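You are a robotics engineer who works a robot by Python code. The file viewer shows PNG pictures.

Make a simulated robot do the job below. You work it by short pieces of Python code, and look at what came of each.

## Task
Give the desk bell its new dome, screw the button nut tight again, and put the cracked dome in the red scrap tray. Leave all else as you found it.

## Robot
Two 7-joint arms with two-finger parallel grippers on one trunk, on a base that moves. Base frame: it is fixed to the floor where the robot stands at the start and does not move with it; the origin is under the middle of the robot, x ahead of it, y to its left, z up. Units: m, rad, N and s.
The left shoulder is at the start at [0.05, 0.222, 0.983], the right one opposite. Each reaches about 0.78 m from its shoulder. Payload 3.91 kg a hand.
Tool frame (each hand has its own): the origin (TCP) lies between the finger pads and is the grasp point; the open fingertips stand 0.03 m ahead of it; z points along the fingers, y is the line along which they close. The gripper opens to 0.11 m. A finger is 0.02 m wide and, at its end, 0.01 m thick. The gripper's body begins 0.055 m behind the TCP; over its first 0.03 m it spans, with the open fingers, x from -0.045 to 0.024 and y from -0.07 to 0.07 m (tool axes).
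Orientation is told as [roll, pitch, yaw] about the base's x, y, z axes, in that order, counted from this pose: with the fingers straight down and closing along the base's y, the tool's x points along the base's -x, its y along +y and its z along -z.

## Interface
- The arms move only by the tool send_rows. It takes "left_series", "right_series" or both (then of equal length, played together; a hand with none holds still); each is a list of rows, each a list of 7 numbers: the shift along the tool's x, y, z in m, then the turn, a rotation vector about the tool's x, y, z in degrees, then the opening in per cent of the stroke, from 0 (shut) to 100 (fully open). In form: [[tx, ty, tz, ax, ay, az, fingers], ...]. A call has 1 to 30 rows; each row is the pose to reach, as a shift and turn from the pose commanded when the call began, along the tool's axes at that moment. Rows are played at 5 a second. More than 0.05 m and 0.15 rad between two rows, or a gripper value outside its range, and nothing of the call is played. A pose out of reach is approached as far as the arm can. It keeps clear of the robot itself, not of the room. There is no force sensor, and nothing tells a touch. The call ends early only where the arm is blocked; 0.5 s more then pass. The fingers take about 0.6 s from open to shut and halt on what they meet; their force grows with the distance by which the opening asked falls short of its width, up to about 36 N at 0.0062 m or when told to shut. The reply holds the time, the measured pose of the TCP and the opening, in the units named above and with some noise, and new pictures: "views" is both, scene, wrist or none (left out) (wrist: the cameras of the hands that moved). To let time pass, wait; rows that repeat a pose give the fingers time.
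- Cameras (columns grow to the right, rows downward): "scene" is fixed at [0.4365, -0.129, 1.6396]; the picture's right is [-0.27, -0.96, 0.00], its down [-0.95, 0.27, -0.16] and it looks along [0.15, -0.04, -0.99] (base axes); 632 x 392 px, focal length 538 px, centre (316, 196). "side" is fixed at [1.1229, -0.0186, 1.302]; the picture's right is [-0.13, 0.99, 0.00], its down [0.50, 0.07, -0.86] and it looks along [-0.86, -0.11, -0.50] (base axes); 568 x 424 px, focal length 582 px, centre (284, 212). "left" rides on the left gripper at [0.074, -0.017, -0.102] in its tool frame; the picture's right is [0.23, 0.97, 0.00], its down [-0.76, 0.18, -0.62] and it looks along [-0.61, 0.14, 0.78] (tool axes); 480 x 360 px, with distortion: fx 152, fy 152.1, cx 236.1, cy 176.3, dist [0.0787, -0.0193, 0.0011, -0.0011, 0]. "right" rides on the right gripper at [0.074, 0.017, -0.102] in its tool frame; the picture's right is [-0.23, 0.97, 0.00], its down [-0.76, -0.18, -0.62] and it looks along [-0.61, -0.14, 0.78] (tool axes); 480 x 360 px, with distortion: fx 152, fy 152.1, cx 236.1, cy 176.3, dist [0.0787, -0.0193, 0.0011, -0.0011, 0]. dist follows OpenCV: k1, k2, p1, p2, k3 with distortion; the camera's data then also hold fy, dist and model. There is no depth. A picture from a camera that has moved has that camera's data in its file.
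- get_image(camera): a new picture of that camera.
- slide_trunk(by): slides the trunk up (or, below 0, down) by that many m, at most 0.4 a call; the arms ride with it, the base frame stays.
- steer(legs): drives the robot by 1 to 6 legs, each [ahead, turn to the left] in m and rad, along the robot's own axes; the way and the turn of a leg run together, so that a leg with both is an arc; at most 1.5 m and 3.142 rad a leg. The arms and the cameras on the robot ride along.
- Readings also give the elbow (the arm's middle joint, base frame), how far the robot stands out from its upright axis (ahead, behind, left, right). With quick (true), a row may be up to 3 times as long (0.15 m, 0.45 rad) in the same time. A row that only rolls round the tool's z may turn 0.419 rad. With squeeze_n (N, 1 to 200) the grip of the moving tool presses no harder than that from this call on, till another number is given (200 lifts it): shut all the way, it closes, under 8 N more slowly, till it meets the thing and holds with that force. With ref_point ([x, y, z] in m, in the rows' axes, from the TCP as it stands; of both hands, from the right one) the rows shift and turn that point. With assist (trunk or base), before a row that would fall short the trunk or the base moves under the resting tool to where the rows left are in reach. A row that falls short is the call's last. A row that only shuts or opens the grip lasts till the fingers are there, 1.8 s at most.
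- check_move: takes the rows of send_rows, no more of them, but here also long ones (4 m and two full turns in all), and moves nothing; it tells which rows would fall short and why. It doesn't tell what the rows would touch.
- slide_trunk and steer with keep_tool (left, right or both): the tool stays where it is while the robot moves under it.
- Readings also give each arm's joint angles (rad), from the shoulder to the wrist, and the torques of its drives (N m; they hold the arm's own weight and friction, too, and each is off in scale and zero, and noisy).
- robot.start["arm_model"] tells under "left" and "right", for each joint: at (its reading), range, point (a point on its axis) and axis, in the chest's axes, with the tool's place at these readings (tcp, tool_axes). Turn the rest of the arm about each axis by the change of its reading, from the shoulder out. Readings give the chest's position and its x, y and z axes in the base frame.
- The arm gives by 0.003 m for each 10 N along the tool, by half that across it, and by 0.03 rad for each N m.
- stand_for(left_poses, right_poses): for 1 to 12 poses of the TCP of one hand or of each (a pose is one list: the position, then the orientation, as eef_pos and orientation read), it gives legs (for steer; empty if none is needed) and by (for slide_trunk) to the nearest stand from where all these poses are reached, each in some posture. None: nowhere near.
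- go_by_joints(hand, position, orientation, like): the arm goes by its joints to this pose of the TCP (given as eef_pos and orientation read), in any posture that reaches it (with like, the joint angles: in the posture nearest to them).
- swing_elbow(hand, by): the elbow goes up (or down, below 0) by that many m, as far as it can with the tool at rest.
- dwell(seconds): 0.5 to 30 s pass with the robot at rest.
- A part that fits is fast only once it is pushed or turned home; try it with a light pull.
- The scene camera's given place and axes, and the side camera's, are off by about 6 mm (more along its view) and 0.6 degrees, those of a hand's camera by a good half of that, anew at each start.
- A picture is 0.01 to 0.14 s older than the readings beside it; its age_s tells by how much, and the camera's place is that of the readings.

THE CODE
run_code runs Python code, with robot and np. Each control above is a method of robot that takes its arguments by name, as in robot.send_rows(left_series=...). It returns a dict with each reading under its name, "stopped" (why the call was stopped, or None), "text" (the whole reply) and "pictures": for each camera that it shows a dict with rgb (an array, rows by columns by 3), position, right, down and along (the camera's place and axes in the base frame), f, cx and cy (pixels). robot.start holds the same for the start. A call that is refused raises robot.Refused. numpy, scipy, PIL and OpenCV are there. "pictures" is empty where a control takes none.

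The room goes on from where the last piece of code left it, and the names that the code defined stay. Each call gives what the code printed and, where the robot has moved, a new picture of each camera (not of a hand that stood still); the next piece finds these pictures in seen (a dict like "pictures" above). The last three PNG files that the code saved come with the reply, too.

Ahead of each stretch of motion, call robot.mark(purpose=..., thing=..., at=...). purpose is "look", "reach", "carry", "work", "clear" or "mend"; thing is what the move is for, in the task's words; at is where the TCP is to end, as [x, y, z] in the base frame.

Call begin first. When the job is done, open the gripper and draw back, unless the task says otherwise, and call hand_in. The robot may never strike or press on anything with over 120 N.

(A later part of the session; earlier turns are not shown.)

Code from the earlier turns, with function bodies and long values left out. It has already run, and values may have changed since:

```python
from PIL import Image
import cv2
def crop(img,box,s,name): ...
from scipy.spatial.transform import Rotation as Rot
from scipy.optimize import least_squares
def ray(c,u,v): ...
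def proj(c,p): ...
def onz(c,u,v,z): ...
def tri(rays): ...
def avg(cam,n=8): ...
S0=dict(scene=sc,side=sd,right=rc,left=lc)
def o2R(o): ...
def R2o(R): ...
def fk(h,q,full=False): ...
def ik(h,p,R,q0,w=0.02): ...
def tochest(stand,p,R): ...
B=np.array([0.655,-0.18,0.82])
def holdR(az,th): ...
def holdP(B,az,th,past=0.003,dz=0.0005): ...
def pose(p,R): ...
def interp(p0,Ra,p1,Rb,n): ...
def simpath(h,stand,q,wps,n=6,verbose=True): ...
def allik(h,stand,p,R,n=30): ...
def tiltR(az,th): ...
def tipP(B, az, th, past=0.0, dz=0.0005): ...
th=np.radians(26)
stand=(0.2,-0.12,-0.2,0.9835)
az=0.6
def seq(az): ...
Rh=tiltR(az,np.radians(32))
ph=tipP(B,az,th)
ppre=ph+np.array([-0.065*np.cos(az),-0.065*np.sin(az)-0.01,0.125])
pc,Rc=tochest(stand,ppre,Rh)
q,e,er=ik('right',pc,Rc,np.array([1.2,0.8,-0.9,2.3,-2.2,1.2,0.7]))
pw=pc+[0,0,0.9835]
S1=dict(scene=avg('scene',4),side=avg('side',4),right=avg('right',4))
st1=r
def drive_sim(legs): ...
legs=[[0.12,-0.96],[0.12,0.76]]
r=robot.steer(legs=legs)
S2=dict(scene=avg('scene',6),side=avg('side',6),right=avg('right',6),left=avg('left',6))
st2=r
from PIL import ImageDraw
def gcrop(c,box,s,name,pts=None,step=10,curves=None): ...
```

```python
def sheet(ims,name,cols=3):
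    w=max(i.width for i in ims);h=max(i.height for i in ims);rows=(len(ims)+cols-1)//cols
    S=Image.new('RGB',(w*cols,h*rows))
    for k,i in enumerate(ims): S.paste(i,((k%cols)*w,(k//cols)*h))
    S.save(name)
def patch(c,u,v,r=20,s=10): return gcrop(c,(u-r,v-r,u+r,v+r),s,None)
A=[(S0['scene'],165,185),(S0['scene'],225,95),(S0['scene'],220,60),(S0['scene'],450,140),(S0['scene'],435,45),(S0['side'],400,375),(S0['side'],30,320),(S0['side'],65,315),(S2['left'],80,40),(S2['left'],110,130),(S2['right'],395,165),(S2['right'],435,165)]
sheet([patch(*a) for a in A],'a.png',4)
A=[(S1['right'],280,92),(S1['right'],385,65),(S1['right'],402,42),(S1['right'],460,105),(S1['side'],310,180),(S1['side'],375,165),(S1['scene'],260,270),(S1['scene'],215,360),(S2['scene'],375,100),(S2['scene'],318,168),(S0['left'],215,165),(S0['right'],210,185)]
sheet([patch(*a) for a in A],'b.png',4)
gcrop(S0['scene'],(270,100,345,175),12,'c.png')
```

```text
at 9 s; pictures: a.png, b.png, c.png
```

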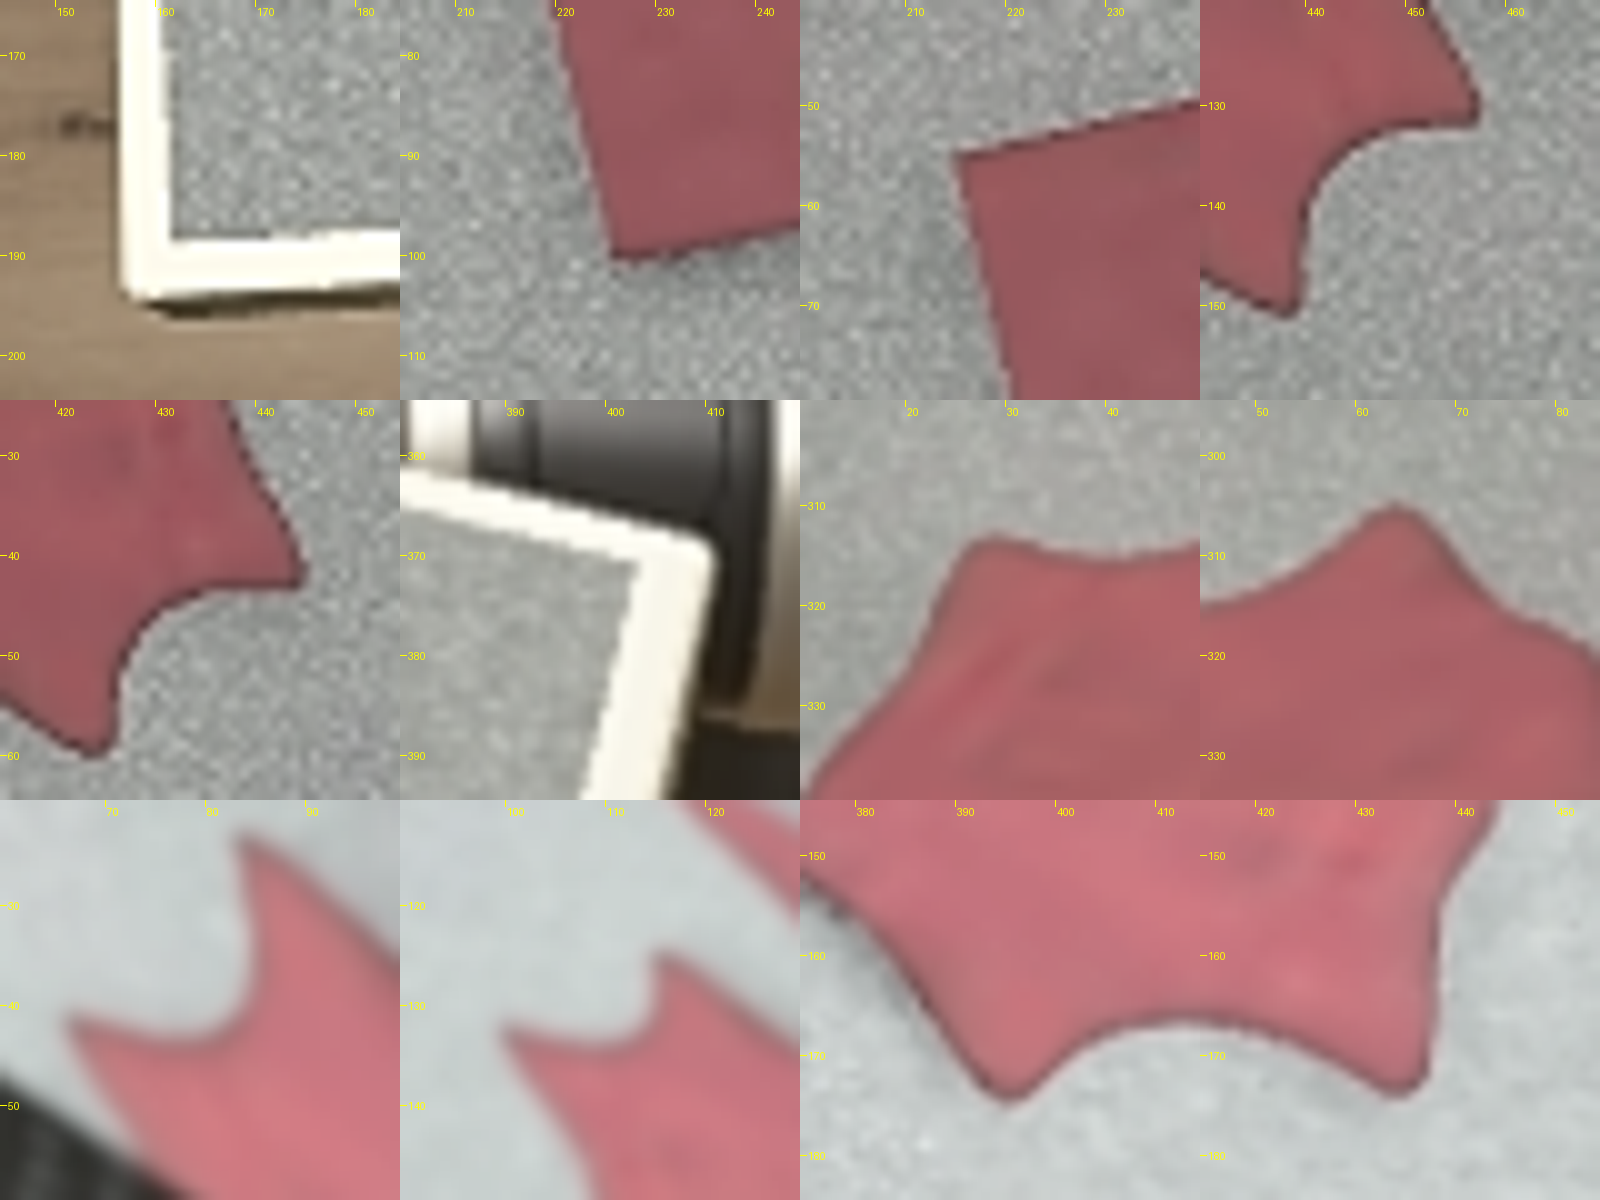

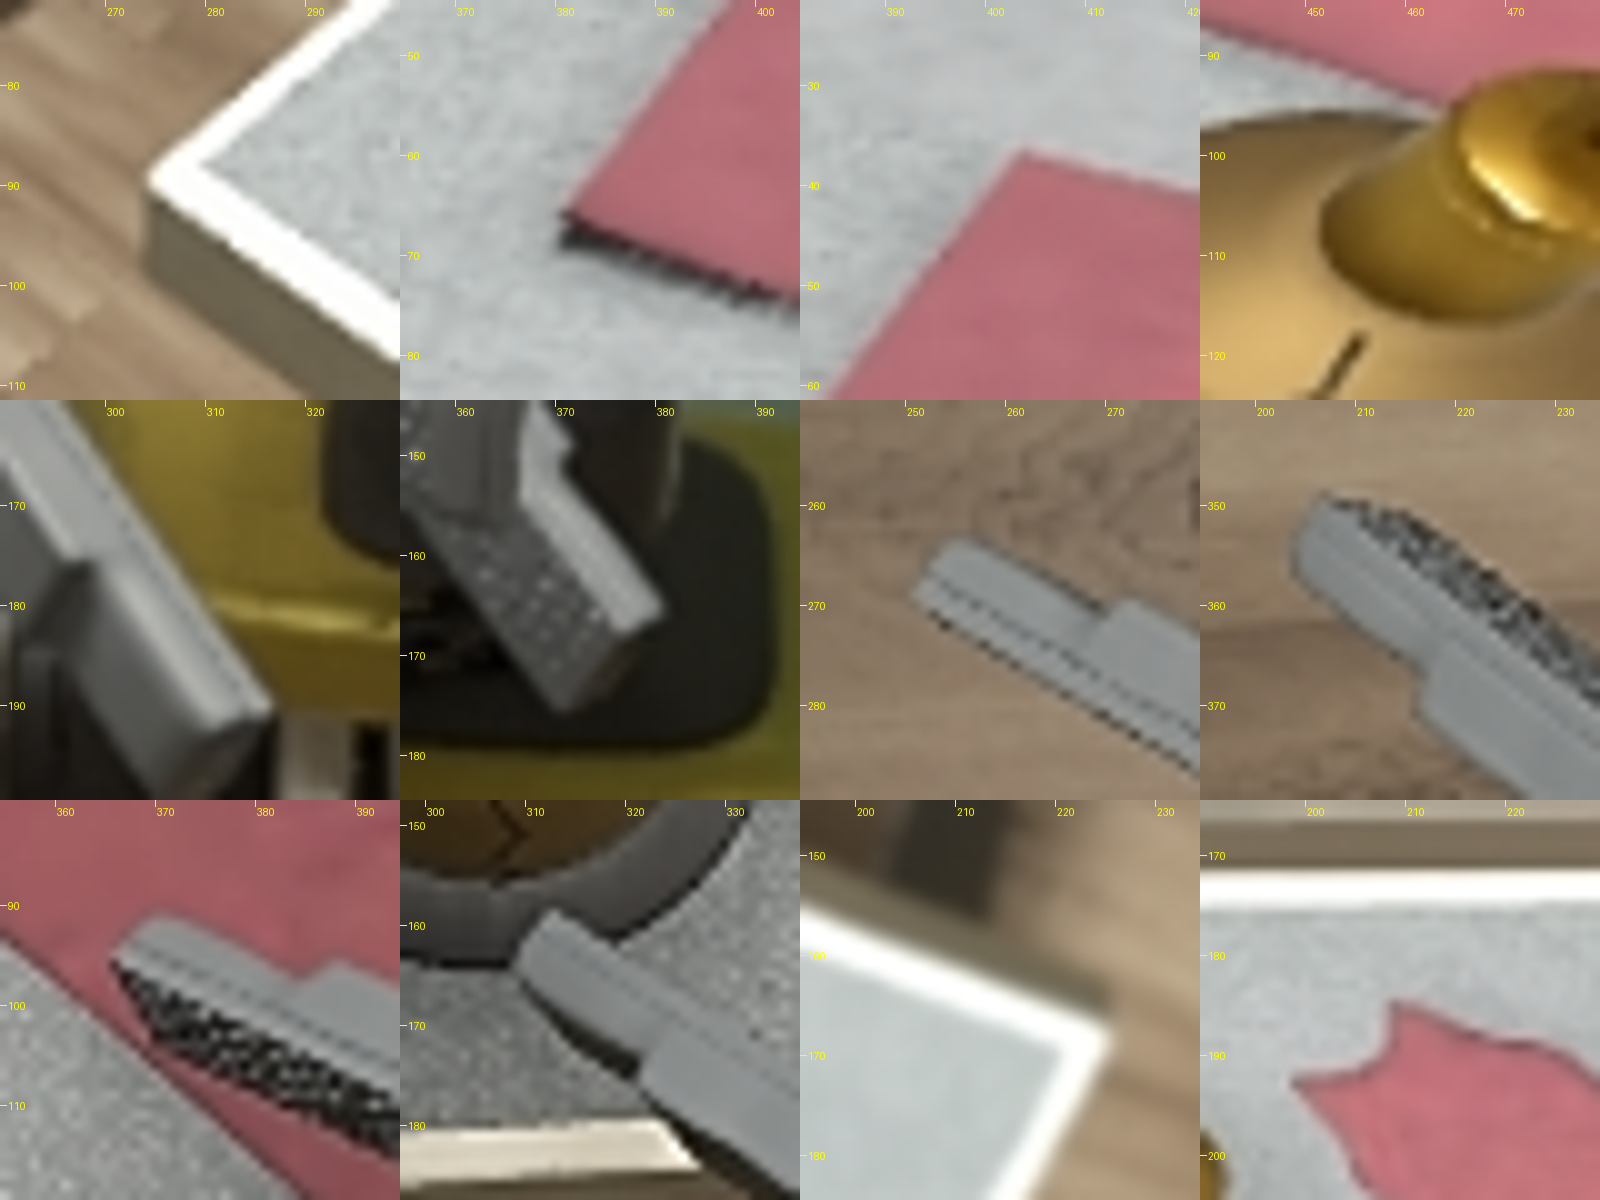

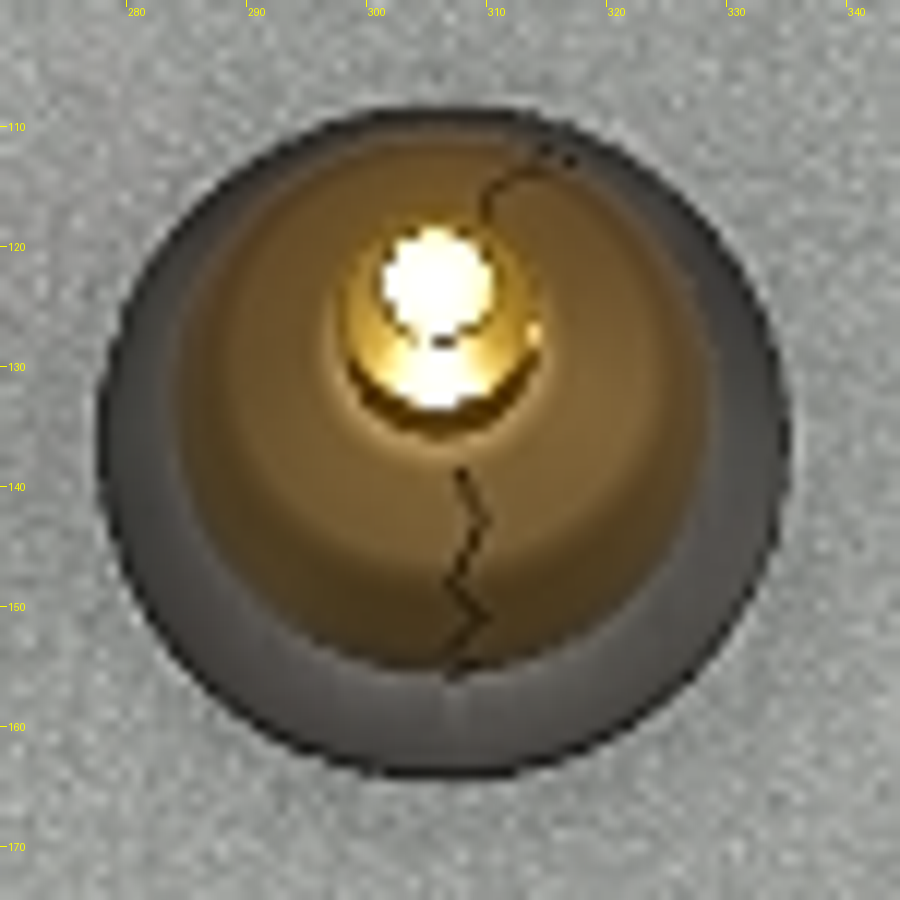

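```python
def cp(box0,s,X,Y): return (box0[0]+X/s-.5,box0[1]+Y/s-.5)
def corr(c,e):
    Rm=np.array([c['right'],c['down'],c['along']]).T
    U,_,Vt=np.linalg.svd(Rm);Rm=U@Vt
    R2=Rm@Rot.from_rotvec(e[3:]).as_matrix();d=dict(c)
    d['position']=np.array(c['position'])+Rm@e[:3];d['right'],d['down'],d['along']=R2.T;return d
def tp(st,h): return np.array(st[h+'_eef_pos']),o2R(st[h+'_orientation'])
st0=robot.start
obs=[] # (cam name, picture, point name, uv, sigma)
def O(cam,S,name,uv,sg=0.6): obs.append((cam,S[cam],name,np.array(uv,float),sg))
r2=lambda X,Y:cp((130,70),7,X,Y);l2=lambda X,Y:cp((160,40),7,X,Y);s2=lambda X,Y:cp((70,170),5,X,Y)
O('scene',S0,'mat',(161.5,188.6));O('side',S0,'mat',(403.5,370.7));O('right',S2,'mat',r2(109,433));O('left',S2,'mat',l2(1345,310));O('right',S1,'mat',(279.3,87.7));O('left',S0,'mat',(220.8,169.5))
O('scene',S0,'cn',(225.5,100.7));O('right',S2,'cn',r2(597,269));O('left',S2,'cn',l2(763,700));O('right',S1,'cn',(380.3,65.8))
O('scene',S0,'cf',(214.7,54.8));O('right',S2,'cf',r2(724,79));O('left',S2,'cf',l2(722,895));O('right',S1,'cf',(402.3,36.3))
O('scene',S0,'t1',(438.8,151),1);O('side',S0,'t1',(64,305),1);O('left',S2,'t1',(83,22.5),1);O('right',S0,'t1',(208.7,184.5),1)
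O('scene',S0,'t2',(457.3,131.7),1);O('side',S0,'t2',(27,313.3),1);O('left',S2,'t2',(65.7,41.3),1);O('right',S0,'t2',(198.5,192.6),1)
O('scene',S0,'u1',(424.6,60.2),1);O('left',S2,'u1',(115,124.7),1);O('right',S2,'u1',(395,175),1)
O('scene',S0,'u2',(445,42.7),1);O('left',S2,'u2',(99.3,132.3),1);O('right',S2,'u2',(435.3,174),1)
O('scene',S0,'btn',(305.9,123.1));O('side',S0,'btn',(189,310.7));O('right',S2,'btn',r2(712,493));O('left',S2,'btn',l2(395,444))
fobs=[] # cam, picture, state, hand, (sx,sy), uv, sigma
def F(cam,S,st,h,sx,sy,uv,sg=0.7): fobs.append((cam,S[cam],st,h,sx,sy,np.array(uv,float),sg))
F('right',S2,st2,'right',1,-1,r2(325,631));F('right',S2,st2,'right',-1,-1,r2(390,738));F('right',S2,st2,'right',1,1,r2(1164,461));F('right',S2,st2,'right',-1,1,r2(1163,595))
F('left',S2,st2,'left',1,-1,l2(133,672),1);F('left',S2,st2,'left',-1,-1,l2(131,797),1.5);F('left',S2,st2,'left',1,1,l2(905,832),1);F('left',S2,st2,'left',-1,1,l2(853,930),1)
F('side',S2,st2,'right',1,1,s2(201,436));F('side',S2,st2,'right',-1,1,s2(199,478),1.5);F('side',S2,st2,'right',1,-1,s2(692,312));F('side',S2,st2,'right',-1,-1,s2(680,346))
F('side',S2,st2,'left',-1,-1,s2(388,280),1);F('side',S2,st2,'left',1,-1,s2(433,245),1);F('side',S2,st2,'left',-1,1,s2(926,390),1)
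F('side',S1,st1,'right',1,1,(316.8,190.5));F('side',S1,st1,'right',1,-1,(376.2,167.7));F('side',S1,st1,'right',-1,-1,(370.8,175.7))
F('scene',S1,st1,'right',1,1,(250.6,268.6));F('scene',S1,st1,'right',1,-1,(206.5,348.8));F('scene',S2,st2,'right',1,1,(365.3,95.6));F('scene',S2,st2,'right',-1,1,(369.8,103.5));F('scene',S2,st2,'right',1,-1,(312.4,158.3))
cobs=[] # base outline points
def C(cam,S,pts): cobs.append((cam,S[cam],np.array(pts,float)))
C('right',S2,[r2(*p) for p in [(609,660),(628,735),(690,794),(770,812),(870,779),(933,700),(944,640),(920,555)]])
C('left',S2,[l2(*p) for p in [(248,320),(290,205),(410,150),(520,200),(588,360),(545,490),(430,548),(310,490)]])
C('scene',S0,[cp((270,100),12,*p) for p in [(96,450),(445,103),(793,440),(450,781),(200,202),(690,203),(688,686),(200,686)]])
C('side',S0,[cp((140,295),10,*p) for p in [(139,700),(200,556),(935,650),(880,500),(500,962),(250,895),(800,868)]])
CAMS=['scene','side','left','right'];PN=['mat','cn','cf','t1','t2','u1','u2','btn']
ang=np.linspace(0,2*np.pi,361)
def circ(c,r): return np.array(c)+np.stack([r*np.cos(ang),r*np.sin(ang),0*ang],1)
def dcurve(uv,pts):
    out=[]
    for p in pts:
        i=np.argmin(((uv[:-1]-p)**2).sum(1));t=uv[i+1]-uv[i-1 if i else -2];t/=np.linalg.norm(t);d=p-uv[i];out.append(t[0]*d[1]-t[1]*d[0])
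    return np.array(out)
def unpack(x):
    E={c:x[6*i:6*i+6] for i,c in enumerate(CAMS)};Pt={n:x[24+3*i:27+3*i] for i,n in enumerate(PN)};return E,Pt,x[24+3*len(PN):]
def res(x,show=False):
    E,Pt,ex=unpack(x);o=[]
    for c in CAMS:
        s=[.004,.004,.006,.007,.007,.007] if c in('scene','side') else [.002,.002,.003,.004,.004,.004]
        o+=list(E[c]/s)
    for cam,pic,n,uv,sg in obs:
        d=proj(corr(pic,E[cam]),Pt[n])[0]-uv;o+=list(d/sg)
        if show: print(cam,n,d.round(1))
    for cam,pic,st,h,sx,sy,uv,sg in fobs:
        p,R=tp(st,h);w=st[h+'_gripper_width']/2
        d=proj(corr(pic,E[cam]),p+R@[sx*ex[0],sy*w,ex[1]])[0]-uv;o+=list(d/sg)
        if show: print(cam,h,sx,sy,d.round(1))
    for cam,pic,pts in cobs:
        d=dcurve(proj(corr(pic,E[cam]),circ([*Pt['btn'][:2],Pt['mat'][2]+0.002],ex[2])),pts);o+=list(d/0.6)
        if show: print(cam,'rim',d.round(1))
    o+=[(ex[0]-.01)/.001,(ex[1]-.03)/.001]
    o+=[(Pt[n][2]-Pt['mat'][2]-0.003)/.002 for n in PN[1:7]]
    return np.array(o)
x0=np.zeros(24)
for n in PN: x0=np.r_[x0,tri([ray(o[1],*o[3]) for o in obs if o[2]==n])[0]]
x0=np.r_[x0,.01,.03,.0435]
sol=least_squares(res,x0,x_scale=0.001,loss='soft_l1');res(sol.x,True)
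E,Pt,ex=unpack(sol.x);print(E,Pt,ex,sep='\n')
cov=np.linalg.inv(sol.jac.T@sol.jac);print(np.sqrt(np.diag(cov))[24:])
```

```text
scene mat [-0.2 -0.2]
side mat [-0.4 -0.3]
right mat [-1.1 -0.3]
left mat [ 0.1 -0.4]
right mat [ 1.1 -0.4]
left mat [0.5 0.4]
scene cn [-0.2  0.1]
right cn [0.1 0.4]
left cn [0.  0.2]
right cn [ 0.1 -0.1]
scene cf [-0.5  0.2]
right cf [-0.3  0.2]
left cf [-0.   0.4]
right cf [0.9 0.2]
scene t1 [ 0.2 -0.5]
side t1 [ 0.1 -0.7]
left t1 [ 0.3 -0. ]
right t1 [-0.1  0.1]
scene t2 [ 0.4 -1. ]
side t2 [ 0.6 -0.3]
left t2 [-0.1  0. ]
right t2 [ 0.2 -0.1]
scene u1 [ 0.4 -0.1]
left u1 [-0.1 -0.5]
right u1 [-0.2 -0.6]
scene u2 [-0.   0.1]
left u2 [-0.4 -0.1]
right u2 [-0.  -0.4]
scene btn [ 0.2 -0.4]
side btn [-0.2 -0.1]
right btn [-0.1  0.5]
left btn [-0.1 -0.3]
right right 1 -1 [1.3 0.2]
right right -1 -1 [ 0.5 -0.1]
right right 1 1 [-0.5 -0.2]
right right -1 1 [-0.7 -0.7]
left left 1 -1 [0.  0.1]
left left -1 -1 [ 0.5 -0.4]
left left 1 1 [-0.7  0.2]
left left -1 1 [-0.7  0.2]
side right 1 1 [ 0.3 -0. ]
side right -1 1 [ 0.6 -0.9]
side right 1 -1 [-0.5 -0.4]
side right -1 -1 [-0.4  0.4]
side left -1 -1 [0.  0.6]
side left 1 -1 [ 0.6 -1.7]
side left -1 1 [-1.2 -1.3]
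side right 1 1 [0.6 0. ]
side right 1 -1 [0.5 0. ]
side right -1 -1 [-0.2 -0.3]
scene right 1 1 [-0.6  0.8]
scene right 1 -1 [-0.1 -0.6]
scene right 1 1 [0.  0.3]
scene right -1 1 [0.1 0.7]
scene right 1 -1 [ 0.8 -0.1]
right rim [-0.1 -0.2 -0.1  0.  -0.  -0.2 -0.3  0.5]
left rim [-0.   0.  -0.  -0.2 -0.2 -0.3  0.1 -0.1]
scene rim [0.2 0.3 0.1 0.1 0.2 0.1 0.2 0.3]
side rim [ 0.2  0.5 -0.2  0.4 -0.4 -0.7 -0.2]
{'scene': array([ 0.003 ,  0.0069, -0.0118, -0.0073,  0.0086,  0.0053]), 'side': array([-0.0033, -0.0055, -0.0061,  0.0043,  0.0101, -0.0007]), 'left': array([ 0.0005, -0.0005, -0.007 ,  0.0011,  0.0042,  0.003 ]), 'right': array([ 0.    , -0.0022,  0.0048,  0.0025,  0.0053, -0.0001])}
{'mat': array([0.6256, 0.0573, 0.8219]), 'cn': array([ 0.7345, -0.0745,  0.825 ]), 'cf': array([ 0.8145, -0.0764,  0.8233]), 't1': array([ 0.5638, -0.3774,  0.8233]), 't2': array([ 0.5864, -0.4159,  0.8233]), 'u1': array([ 0.7124, -0.4015,  0.8247]), 'u2': array([ 0.7317, -0.442 ,  0.8245]), 'btn': array([ 0.6434, -0.1829,  0.8984])}
[0.0094 0.0294 0.0456]
[0.0009 0.001  0.001  0.0012 0.0009 0.0016 0.0017 0.0012 0.0019 0.0011
 0.0013 0.0019 0.0012 0.0014 0.0018 0.0016 0.0015 0.0021 0.0016 0.0017
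 0.0021 0.0006 0.0005 0.0011 0.0003 0.0008 0.0002]
at 9 s; pictures: none, as the robot has not moved
```

```python
def CC(pic,cam): return corr(pic,E[cam])
B=np.array([0.6434,-0.1829,0.8215])
sdc=CC(S0['side'],'side')
def fitcirc(cpts,c0,r0,z0,fixc=True):
    def f(x):
        c=[*c0[:2],x[1]] if fixc else [x[2],x[3],x[1]]
        return np.concatenate([dcurve(proj(cam,circ(c,x[0])),np.array(p)) for cam,p in cpts])
    s=least_squares(f,[r0,z0]+([] if fixc else list(c0[:2])),x_scale=1e-3);return s.x,s.fun.round(1)
q=lambda X,Y:cp((140,295),10,X,Y)
print('nut bottom',fitcirc([(sdc,[q(*p) for p in[(402,378),(440,413),(505,425),(575,405),(617,350)]])],B,.012,.87))
print('nut top',fitcirc([(sdc,[q(*p) for p in[(392,265),(425,315),(500,327),(575,300),(610,235),(575,193)]])],B,.012,.884))
print('dome rim',fitcirc([(sdc,[q(*p) for p in[(275,728),(360,783),(500,806),(650,785),(760,715),(820,620)]])],B,.034,.835))
print('dome 2',fitcirc([(sdc,[q(*p) for p in[(300,655),(400,700),(520,710),(660,675),(780,590)]])],B,.034,.845))
print('dome 3',fitcirc([(sdc,[q(*p) for p in[(330,535),(420,580),(520,588),(650,545),(745,450)]])],B,.026,.86))
print('rim top',fitcirc([(sdc,[q(*p) for p in[(180,795),(300,900),(500,943),(700,900),(850,800)]])],B,.045,.825))
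print('rim bot',fitcirc([(sdc,[q(*p) for p in[(180,830),(300,925),(500,968),(700,925),(850,828)]])],B,.045,.822))
prof=[(0.0456,0.8215),(0.0456,0.8245),(0.0345,0.8345),(0.012,0.869),(0.012,0.884),(0.007,0.898)]
gcrop(S0['side'],(140,295,245,400),10,'a.png',curves=[proj(sdc,circ([*B[:2],z],r_)) for r_,z in prof])
gcrop(S1['right'],(380,85,480,170),10,'b.png',curves=[proj(CC(S1['right'],'right'),circ([*B[:2],z],r_)) for r_,z in prof])
scc=CC(S0['scene'],'scene')
print('new dome hole',onz(scc,*cp((460,70),12,488,346),0.8215+0.035), onz(scc,*cp((460,70),12,488,346),0.8215+0.039))
```

```text
nut bottom (array([0.0121, 0.8713]), array([ 0.3, -0. ,  0. , -0. , -0.3]))
nut top (array([0.0121, 0.8854]), array([-0.1,  0.2,  0.1, -0.1, -0.1,  0.2]))
dome rim (array([0.0335, 0.835 ]), array([ 0.2, -0.2, -0.4,  0.4,  0.1, -0.1]))
dome 2 (array([0.0332, 0.8495]), array([-0.3, -0.1,  0.1,  0.1,  0.3]))
dome 3 (array([0.026 , 0.8606]), array([-0.3, -0. ,  0.2, -0.1,  0.2]))
rim top (array([0.0435, 0.8253]), array([-0. , -0.3,  0.1,  0. ,  0.2]))
rim bot (array([0.0447, 0.823 ]), array([ 0.1, -0.3,  0.2, -0. ,  0.1]))
new dome hole [ 0.6107 -0.4835  0.8565] [ 0.6098 -0.4817  0.8605]
at 9 s; pictures: a.png, b.png
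```

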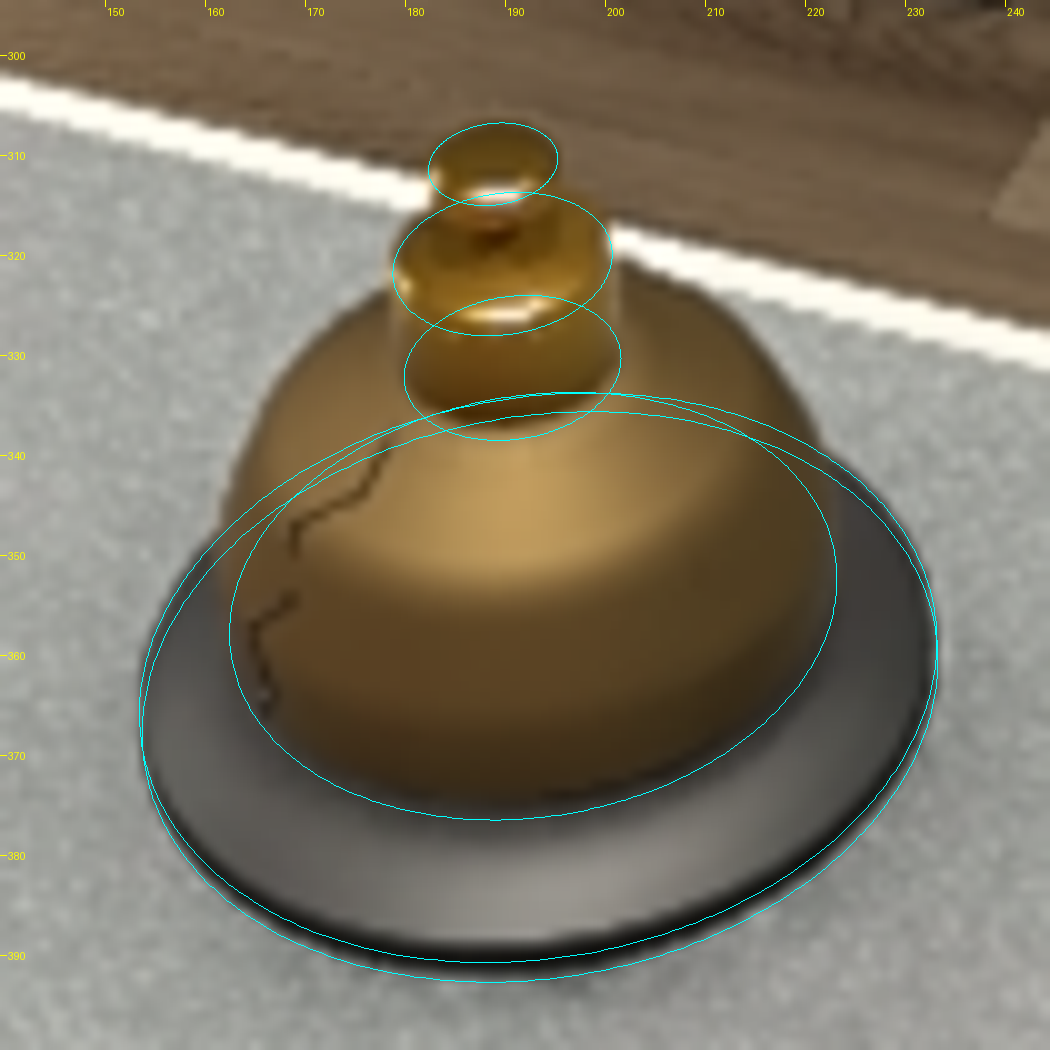

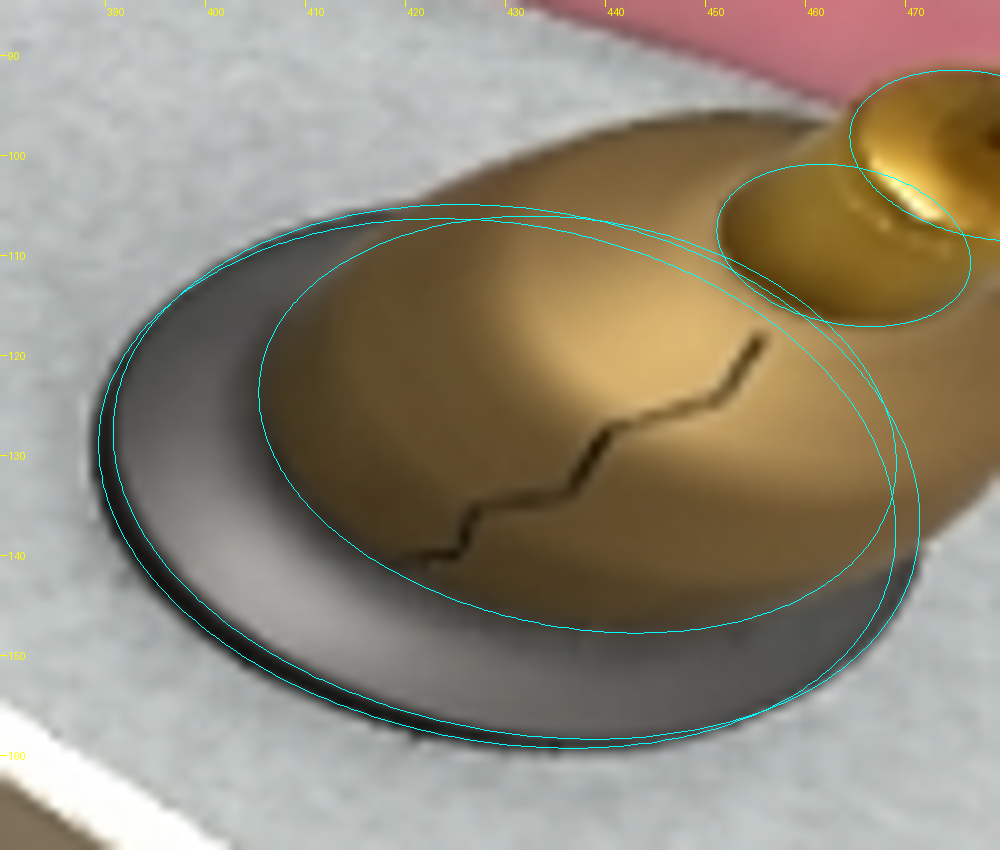

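```python
def read(n=5):
    rs=[robot.get_image(camera='scene') for i in range(n)]
    return rs
rr=read(6);print(rr[0].keys())
for k in ['left_eef_pos','left_orientation','right_eef_pos','right_orientation','left_joint torques','right_joint torques','left_gripper_width']:
    if k in rr[0]:
        a=np.array([x[k] for x in rr]);print(k,a.mean(0),a.std(0))
CMD={h:[*tp(st2,h),100.] for h in('left','right')}
def row(h,p,R,g):
    p0,Rc,_=CMD[h];return [*map(float,Rc.T@(np.array(p)-p0)),*map(float,np.degrees(Rot.from_matrix(Rc.T@R).as_rotvec())),float(g)]
def ease(n):
    s=np.arange(1,n+1)/n
    if n<4: return s
    v=np.minimum(1,np.minimum(np.arange(n)+1,n-np.arange(n))/ (2.5 if n>7 else 1.7));return np.cumsum(v)/v.sum()
def seg(a,b,n,ez=True):
    rv=Rot.from_matrix(a[1].T@b[1]).as_rotvec()
    return [[a[0]+(np.array(b[0])-a[0])*s,a[1]@Rot.from_rotvec(rv*s).as_matrix(),a[2]+(b[2]-a[2])*s] for s in (ease(n) if ez else np.arange(1,n+1)/n)]
th=np.radians(25);az=0.6
Rh=tiltR(az,th);ph=tipP(B,az,th,past=0.001,dz=0.0005)
yaw0=-1.1
pn=np.array([B[0],B[1],0.873+0.03])
L=[row('left',pn,o2R([0,0,yaw0]),35)];Rr=[row('right',ph,Rh,85)]
print(L,Rr)
print(robot.check_move(left_series=L,right_series=Rr)['text'])
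for y in (1,3,4.6):
    L.append(row('left',pn,o2R([0,0,y]),35));Rr.append(Rr[0])
print(L)
print(robot.check_move(left_series=L,right_series=Rr)['text'])
```

```text
dict_keys(['stopped', 'text', 'taken', 'pictures'])
[[0.015473423005256967, -0.03268230684178195, 0.14280000000000007, 0.0, 0.0, 51.68079312080026, 35.0]] [[-0.07423453503039792, -0.010174287323671696, 0.11461134976958501, -0.3389072222119047, 7.074027362646841, 0.14964066428431708, 85.0]]
every row is in reach
[[0.015473423005256967, -0.03268230684178195, 0.14280000000000007, 0.0, 0.0, 51.68079312080026, 35.0], [0.015473423005256967, -0.03268230684178195, 0.14280000000000007, 0.0, 0.0, -68.64034385667262, 35.0], [0.015473423005256967, -0.03268230684178195, 0.14280000000000007, 0.0, 0.0, 176.76809711716277, 35.0], [0.015473423005256967, -0.03268230684178195, 0.14280000000000007, 0.0, 0.0, 85.09484989623104, 35.0]]
left hand would fall short: row 3, 4 (row 3: joint 7 at its end (1 is at the shoulder); short by 0.0 m and 1.972 rad; another posture of the arm reaches the last pose; with assist the robot looks for a place from which the rows are in reach)
at 9 s; pictures: scene, side
```

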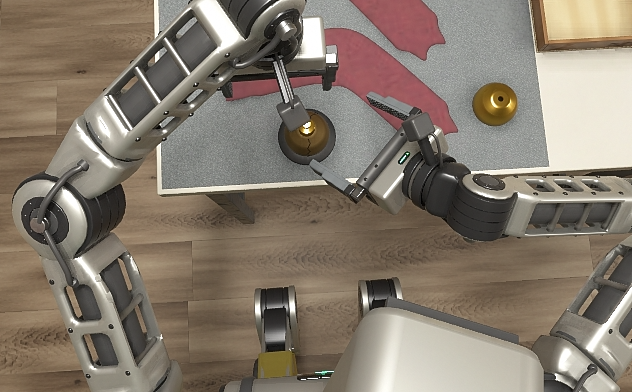

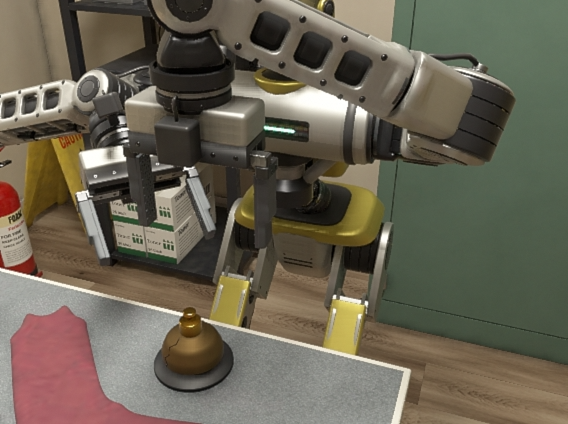

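```python
def rows(h,path):
    out=[];prev=np.zeros(3)
    for p,R,g in path:
        rw=row(h,p,R,g);rv=np.array(rw[3:6]);n=np.linalg.norm(rv)
        if n>1e-6:
            c=[rv*(1+360*k/n) for k in(-2,-1,0,1)];rv=min(c,key=lambda a:np.linalg.norm(a-prev))
        prev=rv;out.append(rw[:3]+list(map(float,rv))+[float(np.clip(rw[6],0,100))])
    return out
LOG=[]
def show(r,hs=('left','right')):
    print('t',r['t'],'stopped',r['stopped'])
    for h in hs:
        p,R=tp(r,h);e=Rot.from_matrix(R@CMD[h][1].T).as_rotvec()
        print(f" {h}: p",p,'dp mm',((p-CMD[h][0])*1e3).round(1),'drot',e.round(3),'w',r[h+'_gripper_width'],'q',np.round(r[h+'_joint angles'],2),'tau',r[h+'_joint torques'])
def play(left=None,right=None,views='none',quiet=False,**kw):
    global last
    a={}
    if left is not None and right is not None:
        n=max(len(left),len(right));left=left+[left[-1]]*(n-len(left));right=right+[right[-1]]*(n-len(right))
    if left is not None: a['left_series']=rows('left',left)
    if right is not None: a['right_series']=rows('right',right)
    r=robot.send_rows(views=views,**a,**kw)
    for h,pa in(('left',left),('right',right)):
        if pa is not None: CMD[h]=[np.array(pa[-1][0]),pa[-1][1],pa[-1][2]]
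    last=r;LOG.append(r)
    if r['stopped']: print(r['text'])
    if not quiet: show(r)
    return r
def check(left=None,right=None):
    a={}
    if left is not None and right is not None:
        n=max(len(left),len(right));left=left+[left[-1]]*(n-len(left));right=right+[right[-1]]*(n-len(right))
    if left is not None: a['left_series']=rows('left',left)
    if right is not None: a['right_series']=rows('right',right)
    t=robot.check_move(**a)['text'];print(t);return t=='every row is in reach'
fl=lambda v:[float(x) for x in v]
ok=check([[pn,o2R([0,0,y]),35] for y in(yaw0,0,1,2,3,4.6)],[[ph,Rh,85]])
if ok:
    robot.mark(purpose='reach',thing="the button nut (left hand) and the bell's base (right hand)",at=fl(pn))
    Lp=seg(CMD['left'],[pn+[0,0,0.022],o2R([0,0,yaw0]),38],10)
    for i,w in enumerate(Lp): w[2]=max(38,100-12*(i+1))
    Rp=seg(CMD['right'],[ph+[0,0,0.010],Rh,100],10)
    r=play(Lp,Rp)
    S3=dict(scene=avg('scene',3),side=avg('side',4),right=avg('right',4),left=avg('left',4));st3=r
```

```text
every row is in reach
t 11.6 stopped None
 left: p [ 0.6442 -0.1821  0.923 ] dp mm [ 0.8  0.8 -2. ] drot [-0.001 -0.003 -0.001] w 0.042 q [ 1.87  0.28 -1.55  1.47 -1.3   1.7  -2.83] tau [13.53, 1.05, 5.91, -0.92, -0.03, 0.06, -0.06]
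 right: p [ 0.6251 -0.1957  0.8545] dp mm [-0.2 -0.4  0.8] drot [-0.002 -0.001  0.002] w 0.1101 q [ 1.14  0.7  -1.33  2.26 -2.68  0.91  0.92] tau [8.8, -0.27, 8.15, 1.07, -0.41, -0.61, -0.04]
at 12 s; pictures: scene, right, left, side
```

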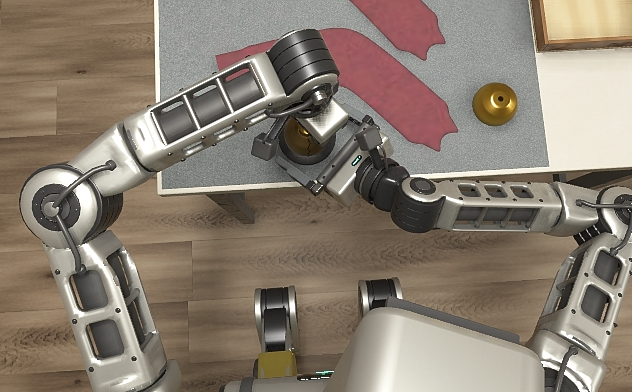

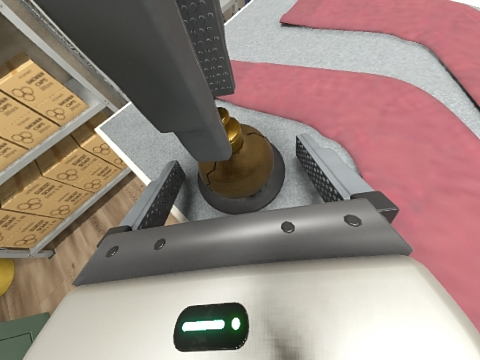

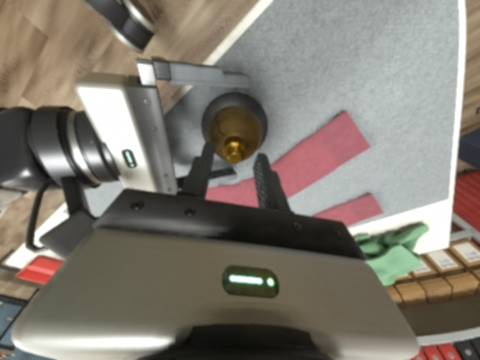

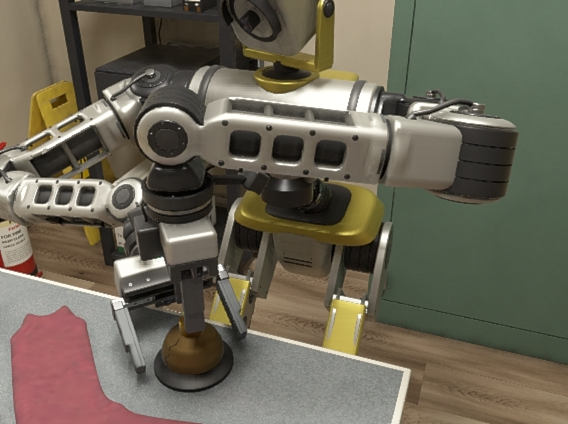

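```python
prof=[(0.0452,0.8215),(0.0452,0.8255),(0.034,0.8345),(0.012,0.871),(0.012,0.885),(0.007,0.898)]
def over(S,cam,box,s,name,prof=prof,c=None,pts=None):
    cc=CC(S[cam],cam);c=B if c is None else c
    return gcrop(S[cam],box,s,name,curves=[proj(cc,circ([*c[:2],z],r_)) for r_,z in prof],pts=None if pts is None else proj(cc,pts))
def tips(st,h):
    p,R=tp(st,h);w=st[h+'_gripper_width']/2
    return np.array([p+R@[sx*0.0095,sy*w,0.0295] for sx in(1,-1) for sy in(1,-1)])
tt=np.r_[tips(st3,'left'),tips(st3,'right')]
over(S3,'right',(150,80,330,230),7,'a.png',pts=tt)
over(S3,'left',(180,60,300,190),8,'b.png',pts=tt)
over(S3,'side',(110,290,260,400),8,'c.png',pts=tt)
```

```text
at 12 s; pictures: a.png, b.png, c.png
```

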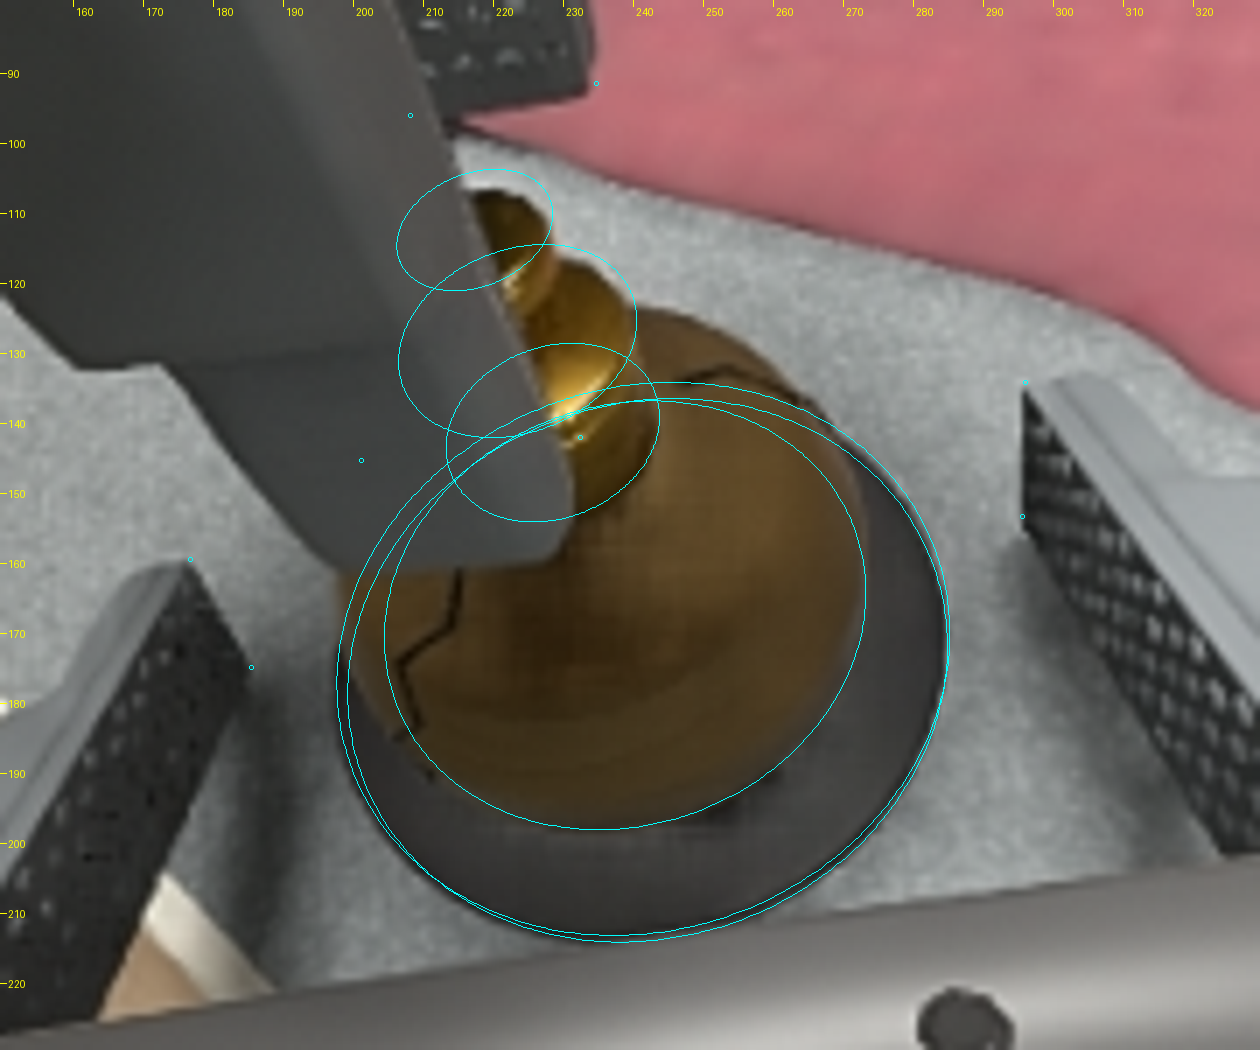

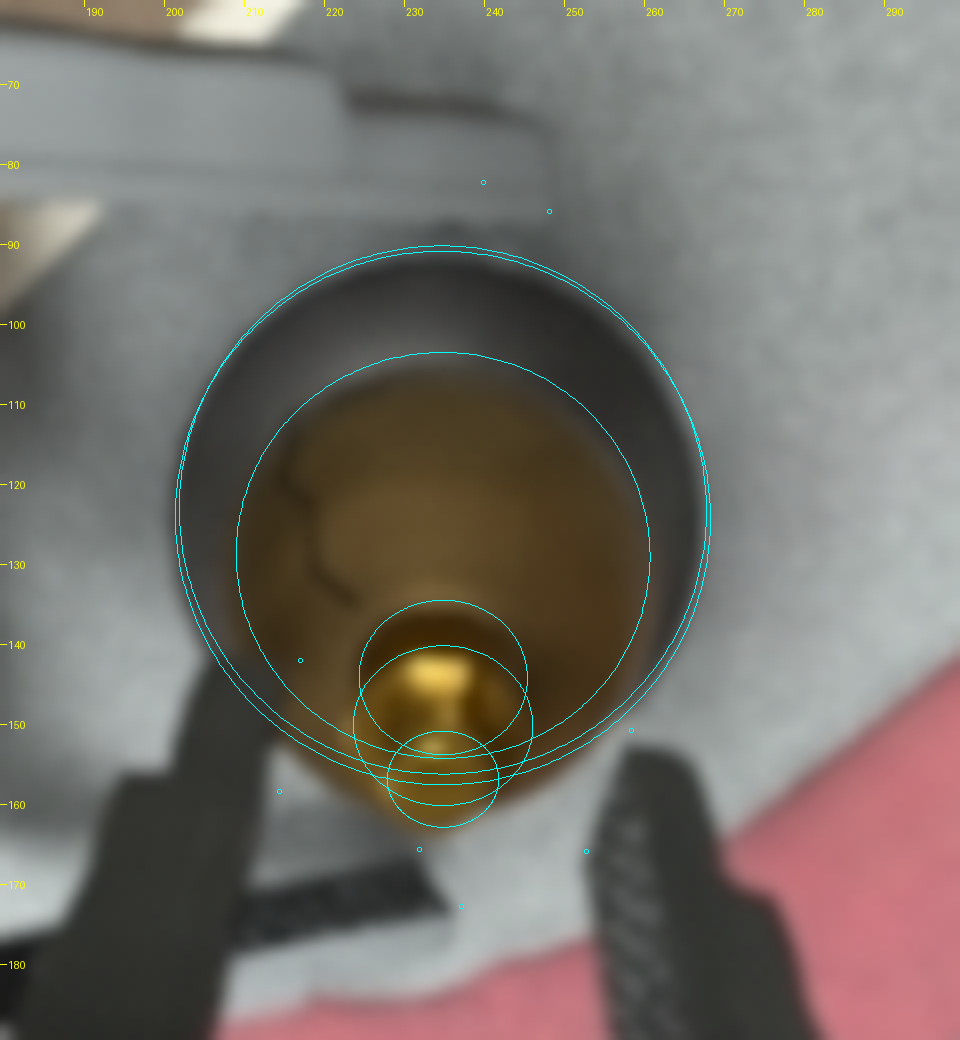

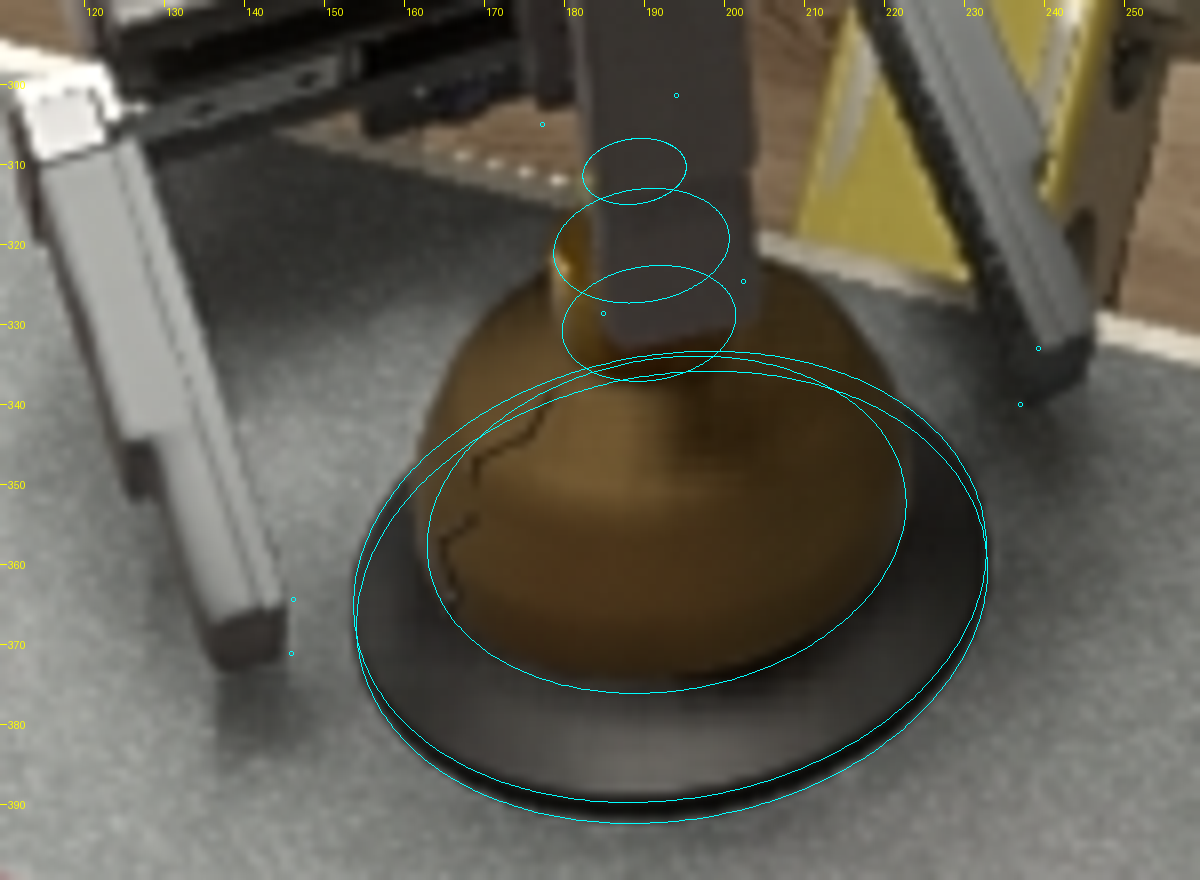

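```python
r3=lambda X,Y:cp((150,80),7,X,Y);l3=lambda X,Y:cp((180,60),8,X,Y);s3=lambda X,Y:cp((110,290),8,X,Y)
def edgepts(c,center,r,z,angs,span=3,chan=None):
    # strongest gradient along the outward normal near the projected circle
    g=c['rgb'].astype(np.float32).mean(2) if chan is None else chan
    out=[]
    for a in angs:
        P3=np.array([[center[0]+r*np.cos(a+d),center[1]+r*np.sin(a+d),z] for d in(-.02,0,.02)]);uv=proj(c,P3)
        t=uv[2]-uv[0];t/=np.linalg.norm(t);n=np.array([t[1],-t[0]])
        if n@(uv[1]-proj(c,[*center[:2],z])[0])<0:n=-n
        ss=np.arange(-span,span+.01,.1)
        v=sum(cv2.remap(g,(uv[1][0]+k*t[0]+ss*n[0]).astype(np.float32)[None],(uv[1][1]+k*t[1]+ss*n[1]).astype(np.float32)[None],cv2.INTER_CUBIC)[0] for k in(-1,0,1))
        dv=np.convolve(np.gradient(v),np.ones(7),'same');i=np.argmax(dv);out.append(uv[1]+ss[i]*n)
    return np.array(out)
er=edgepts(CC(S3['right'],'right'),B,.0452,.823,az+np.pi+np.linspace(-1.3,1.7,10))
el=edgepts(CC(S3['left'],'left'),B,.0452,.823,yaw0+np.pi+np.linspace(-1.9,1.6,10))
C('right',S3,er);C('left',S3,el)
F('side',S3,st3,'right',1,1,s3(287,603));F('side',S3,st3,'right',-1,1,s3(287,658),1);F('side',S3,st3,'right',1,-1,s3(1040,347),1);F('side',S3,st3,'right',-1,-1,s3(1022,408),1)
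F('right',S3,st3,'left',-1,1,r3(592,94),1.5)
F('left',S3,st3,'right',-1,1,l3(455,915),1);F('left',S3,st3,'right',1,1,l3(418,858),1)
F('left',S3,st3,'left',1,1,l3(622,742),1);F('left',S3,st3,'left',-1,1,l3(580,865),1)
gcrop(S3['right'],(85,115,115,145),12,'a.png')
sol=least_squares(res,sol.x,x_scale=0.001,loss='soft_l1');res(sol.x,True)
E,Pt,ex=unpack(sol.x);print(E,Pt,ex,sep='\n')
gcrop(S3['right'],(150,80,330,230),7,'b.png',pts=er);
```

```text
scene mat [-0.2 -0.1]
side mat [-0.2 -0.6]
right mat [-1.1 -0.2]
left mat [-0.1 -0.2]
right mat [ 1.1 -0.3]
left mat [0.4 0.3]
scene cn [-0.2  0.1]
right cn [-0.   0.5]
left cn [-0.1  0.2]
right cn [ 0.2 -0. ]
scene cf [-0.6  0.2]
right cf [-0.4  0.3]
left cf [-0.1  0.3]
right cf [1.1 0.1]
scene t1 [ 0.2 -0.3]
side t1 [-0.  -0.9]
left t1 [0.4 0. ]
right t1 [-0.1 -0.1]
scene t2 [ 0.4 -0.9]
side t2 [ 0.3 -0.5]
left t2 [0.1 0.1]
right t2 [ 0.1 -0.3]
scene u1 [ 0.4 -0.2]
left u1 [ 0.1 -0.5]
right u1 [-0.2 -0.4]
scene u2 [-0.   0.1]
left u2 [-0.1 -0.2]
right u2 [ 0.1 -0.2]
scene btn [ 0.3 -0.3]
side btn [-0.3 -0.1]
right btn [-0.3  0.9]
left btn [-0.3 -0.1]
right right 1 -1 [1.1 0.2]
right right -1 -1 [ 0.3 -0. ]
right right 1 1 [-1. -0.]
right right -1 1 [-1.2 -0.5]
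left left 1 -1 [0.1 1.3]
left left -1 -1 [0.6 0.6]
left left 1 1 [-1.4  1.2]
left left -1 1 [-1.3  1.1]
side right 1 1 [0.1 0.1]
side right -1 1 [ 0.4 -0.7]
side right 1 -1 [-0.5 -0.3]
side right -1 -1 [-0.4  0.6]
side left -1 -1 [-0.1  0.6]
side left 1 -1 [ 0.5 -1.7]
side left -1 1 [-0.9 -1.3]
side right 1 1 [0.8 0.1]
side right 1 -1 [0.7 0.1]
side right -1 -1 [-0.  -0.2]
scene right 1 1 [-0.7  0.8]
scene right 1 -1 [-0.1 -0.6]
scene right 1 1 [-0.   0.2]
scene right -1 1 [0.  0.7]
scene right 1 -1 [ 0.7 -0.1]
side right 1 1 [0.7 0. ]
side right -1 1 [ 0.4 -0.1]
side right 1 -1 [-0.1  0.6]
side right -1 -1 [-0.1 -0.1]
right left -1 1 [-0.1 -1.6]
left right -1 1 [-4.7 -7.7]
left right 1 1 [5.  6.4]
left left 1 1 [ 0.7 -0.2]
left left -1 1 [ 0.5 -0.8]
right rim [-0.1 -0.4 -0.3 -0.1  0.  -0.1 -0.1  0.7]
left rim [-0.   0.2  0.3  0.2 -0.  -0.2  0.1 -0.1]
scene rim [0.4 0.4 0.1 0.2 0.3 0.2 0.2 0.4]
side rim [ 0.1  0.4 -0.   0.4 -0.2 -0.6 -0. ]
right rim [ 0.5  0.2  0.   0.1 -0.8  0.3  0.3 -0.2 -0.3 -0. ]
left rim [ 0.5 -0.2 -0.3 -0.6 -0.3 -0.6 -0.  -0.2 -0.5 -0.1]
{'scene': array([ 0.0024,  0.006 , -0.0119, -0.0088,  0.0098,  0.0051]), 'side': array([-0.0039, -0.0049, -0.0045,  0.0057,  0.0106, -0.0002]), 'left': array([ 0.0011, -0.0015, -0.0084, -0.0012,  0.0028,  0.0012]), 'right': array([ 0.0006, -0.0023,  0.0043,  0.0012,  0.0039, -0.0005])}
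{'mat': array([0.6249, 0.0568, 0.8224]), 'cn': array([ 0.7338, -0.0747,  0.8254]), 'cf': array([ 0.8138, -0.0766,  0.8236]), 't1': array([ 0.563 , -0.3773,  0.8241]), 't2': array([ 0.5856, -0.4159,  0.8241]), 'u1': array([ 0.7117, -0.4016,  0.8255]), 'u2': array([ 0.731 , -0.4419,  0.8252]), 'btn': array([ 0.6427, -0.1833,  0.8986])}
[0.0094 0.0291 0.0454]
at 12 s; pictures: a.png, b.png
```

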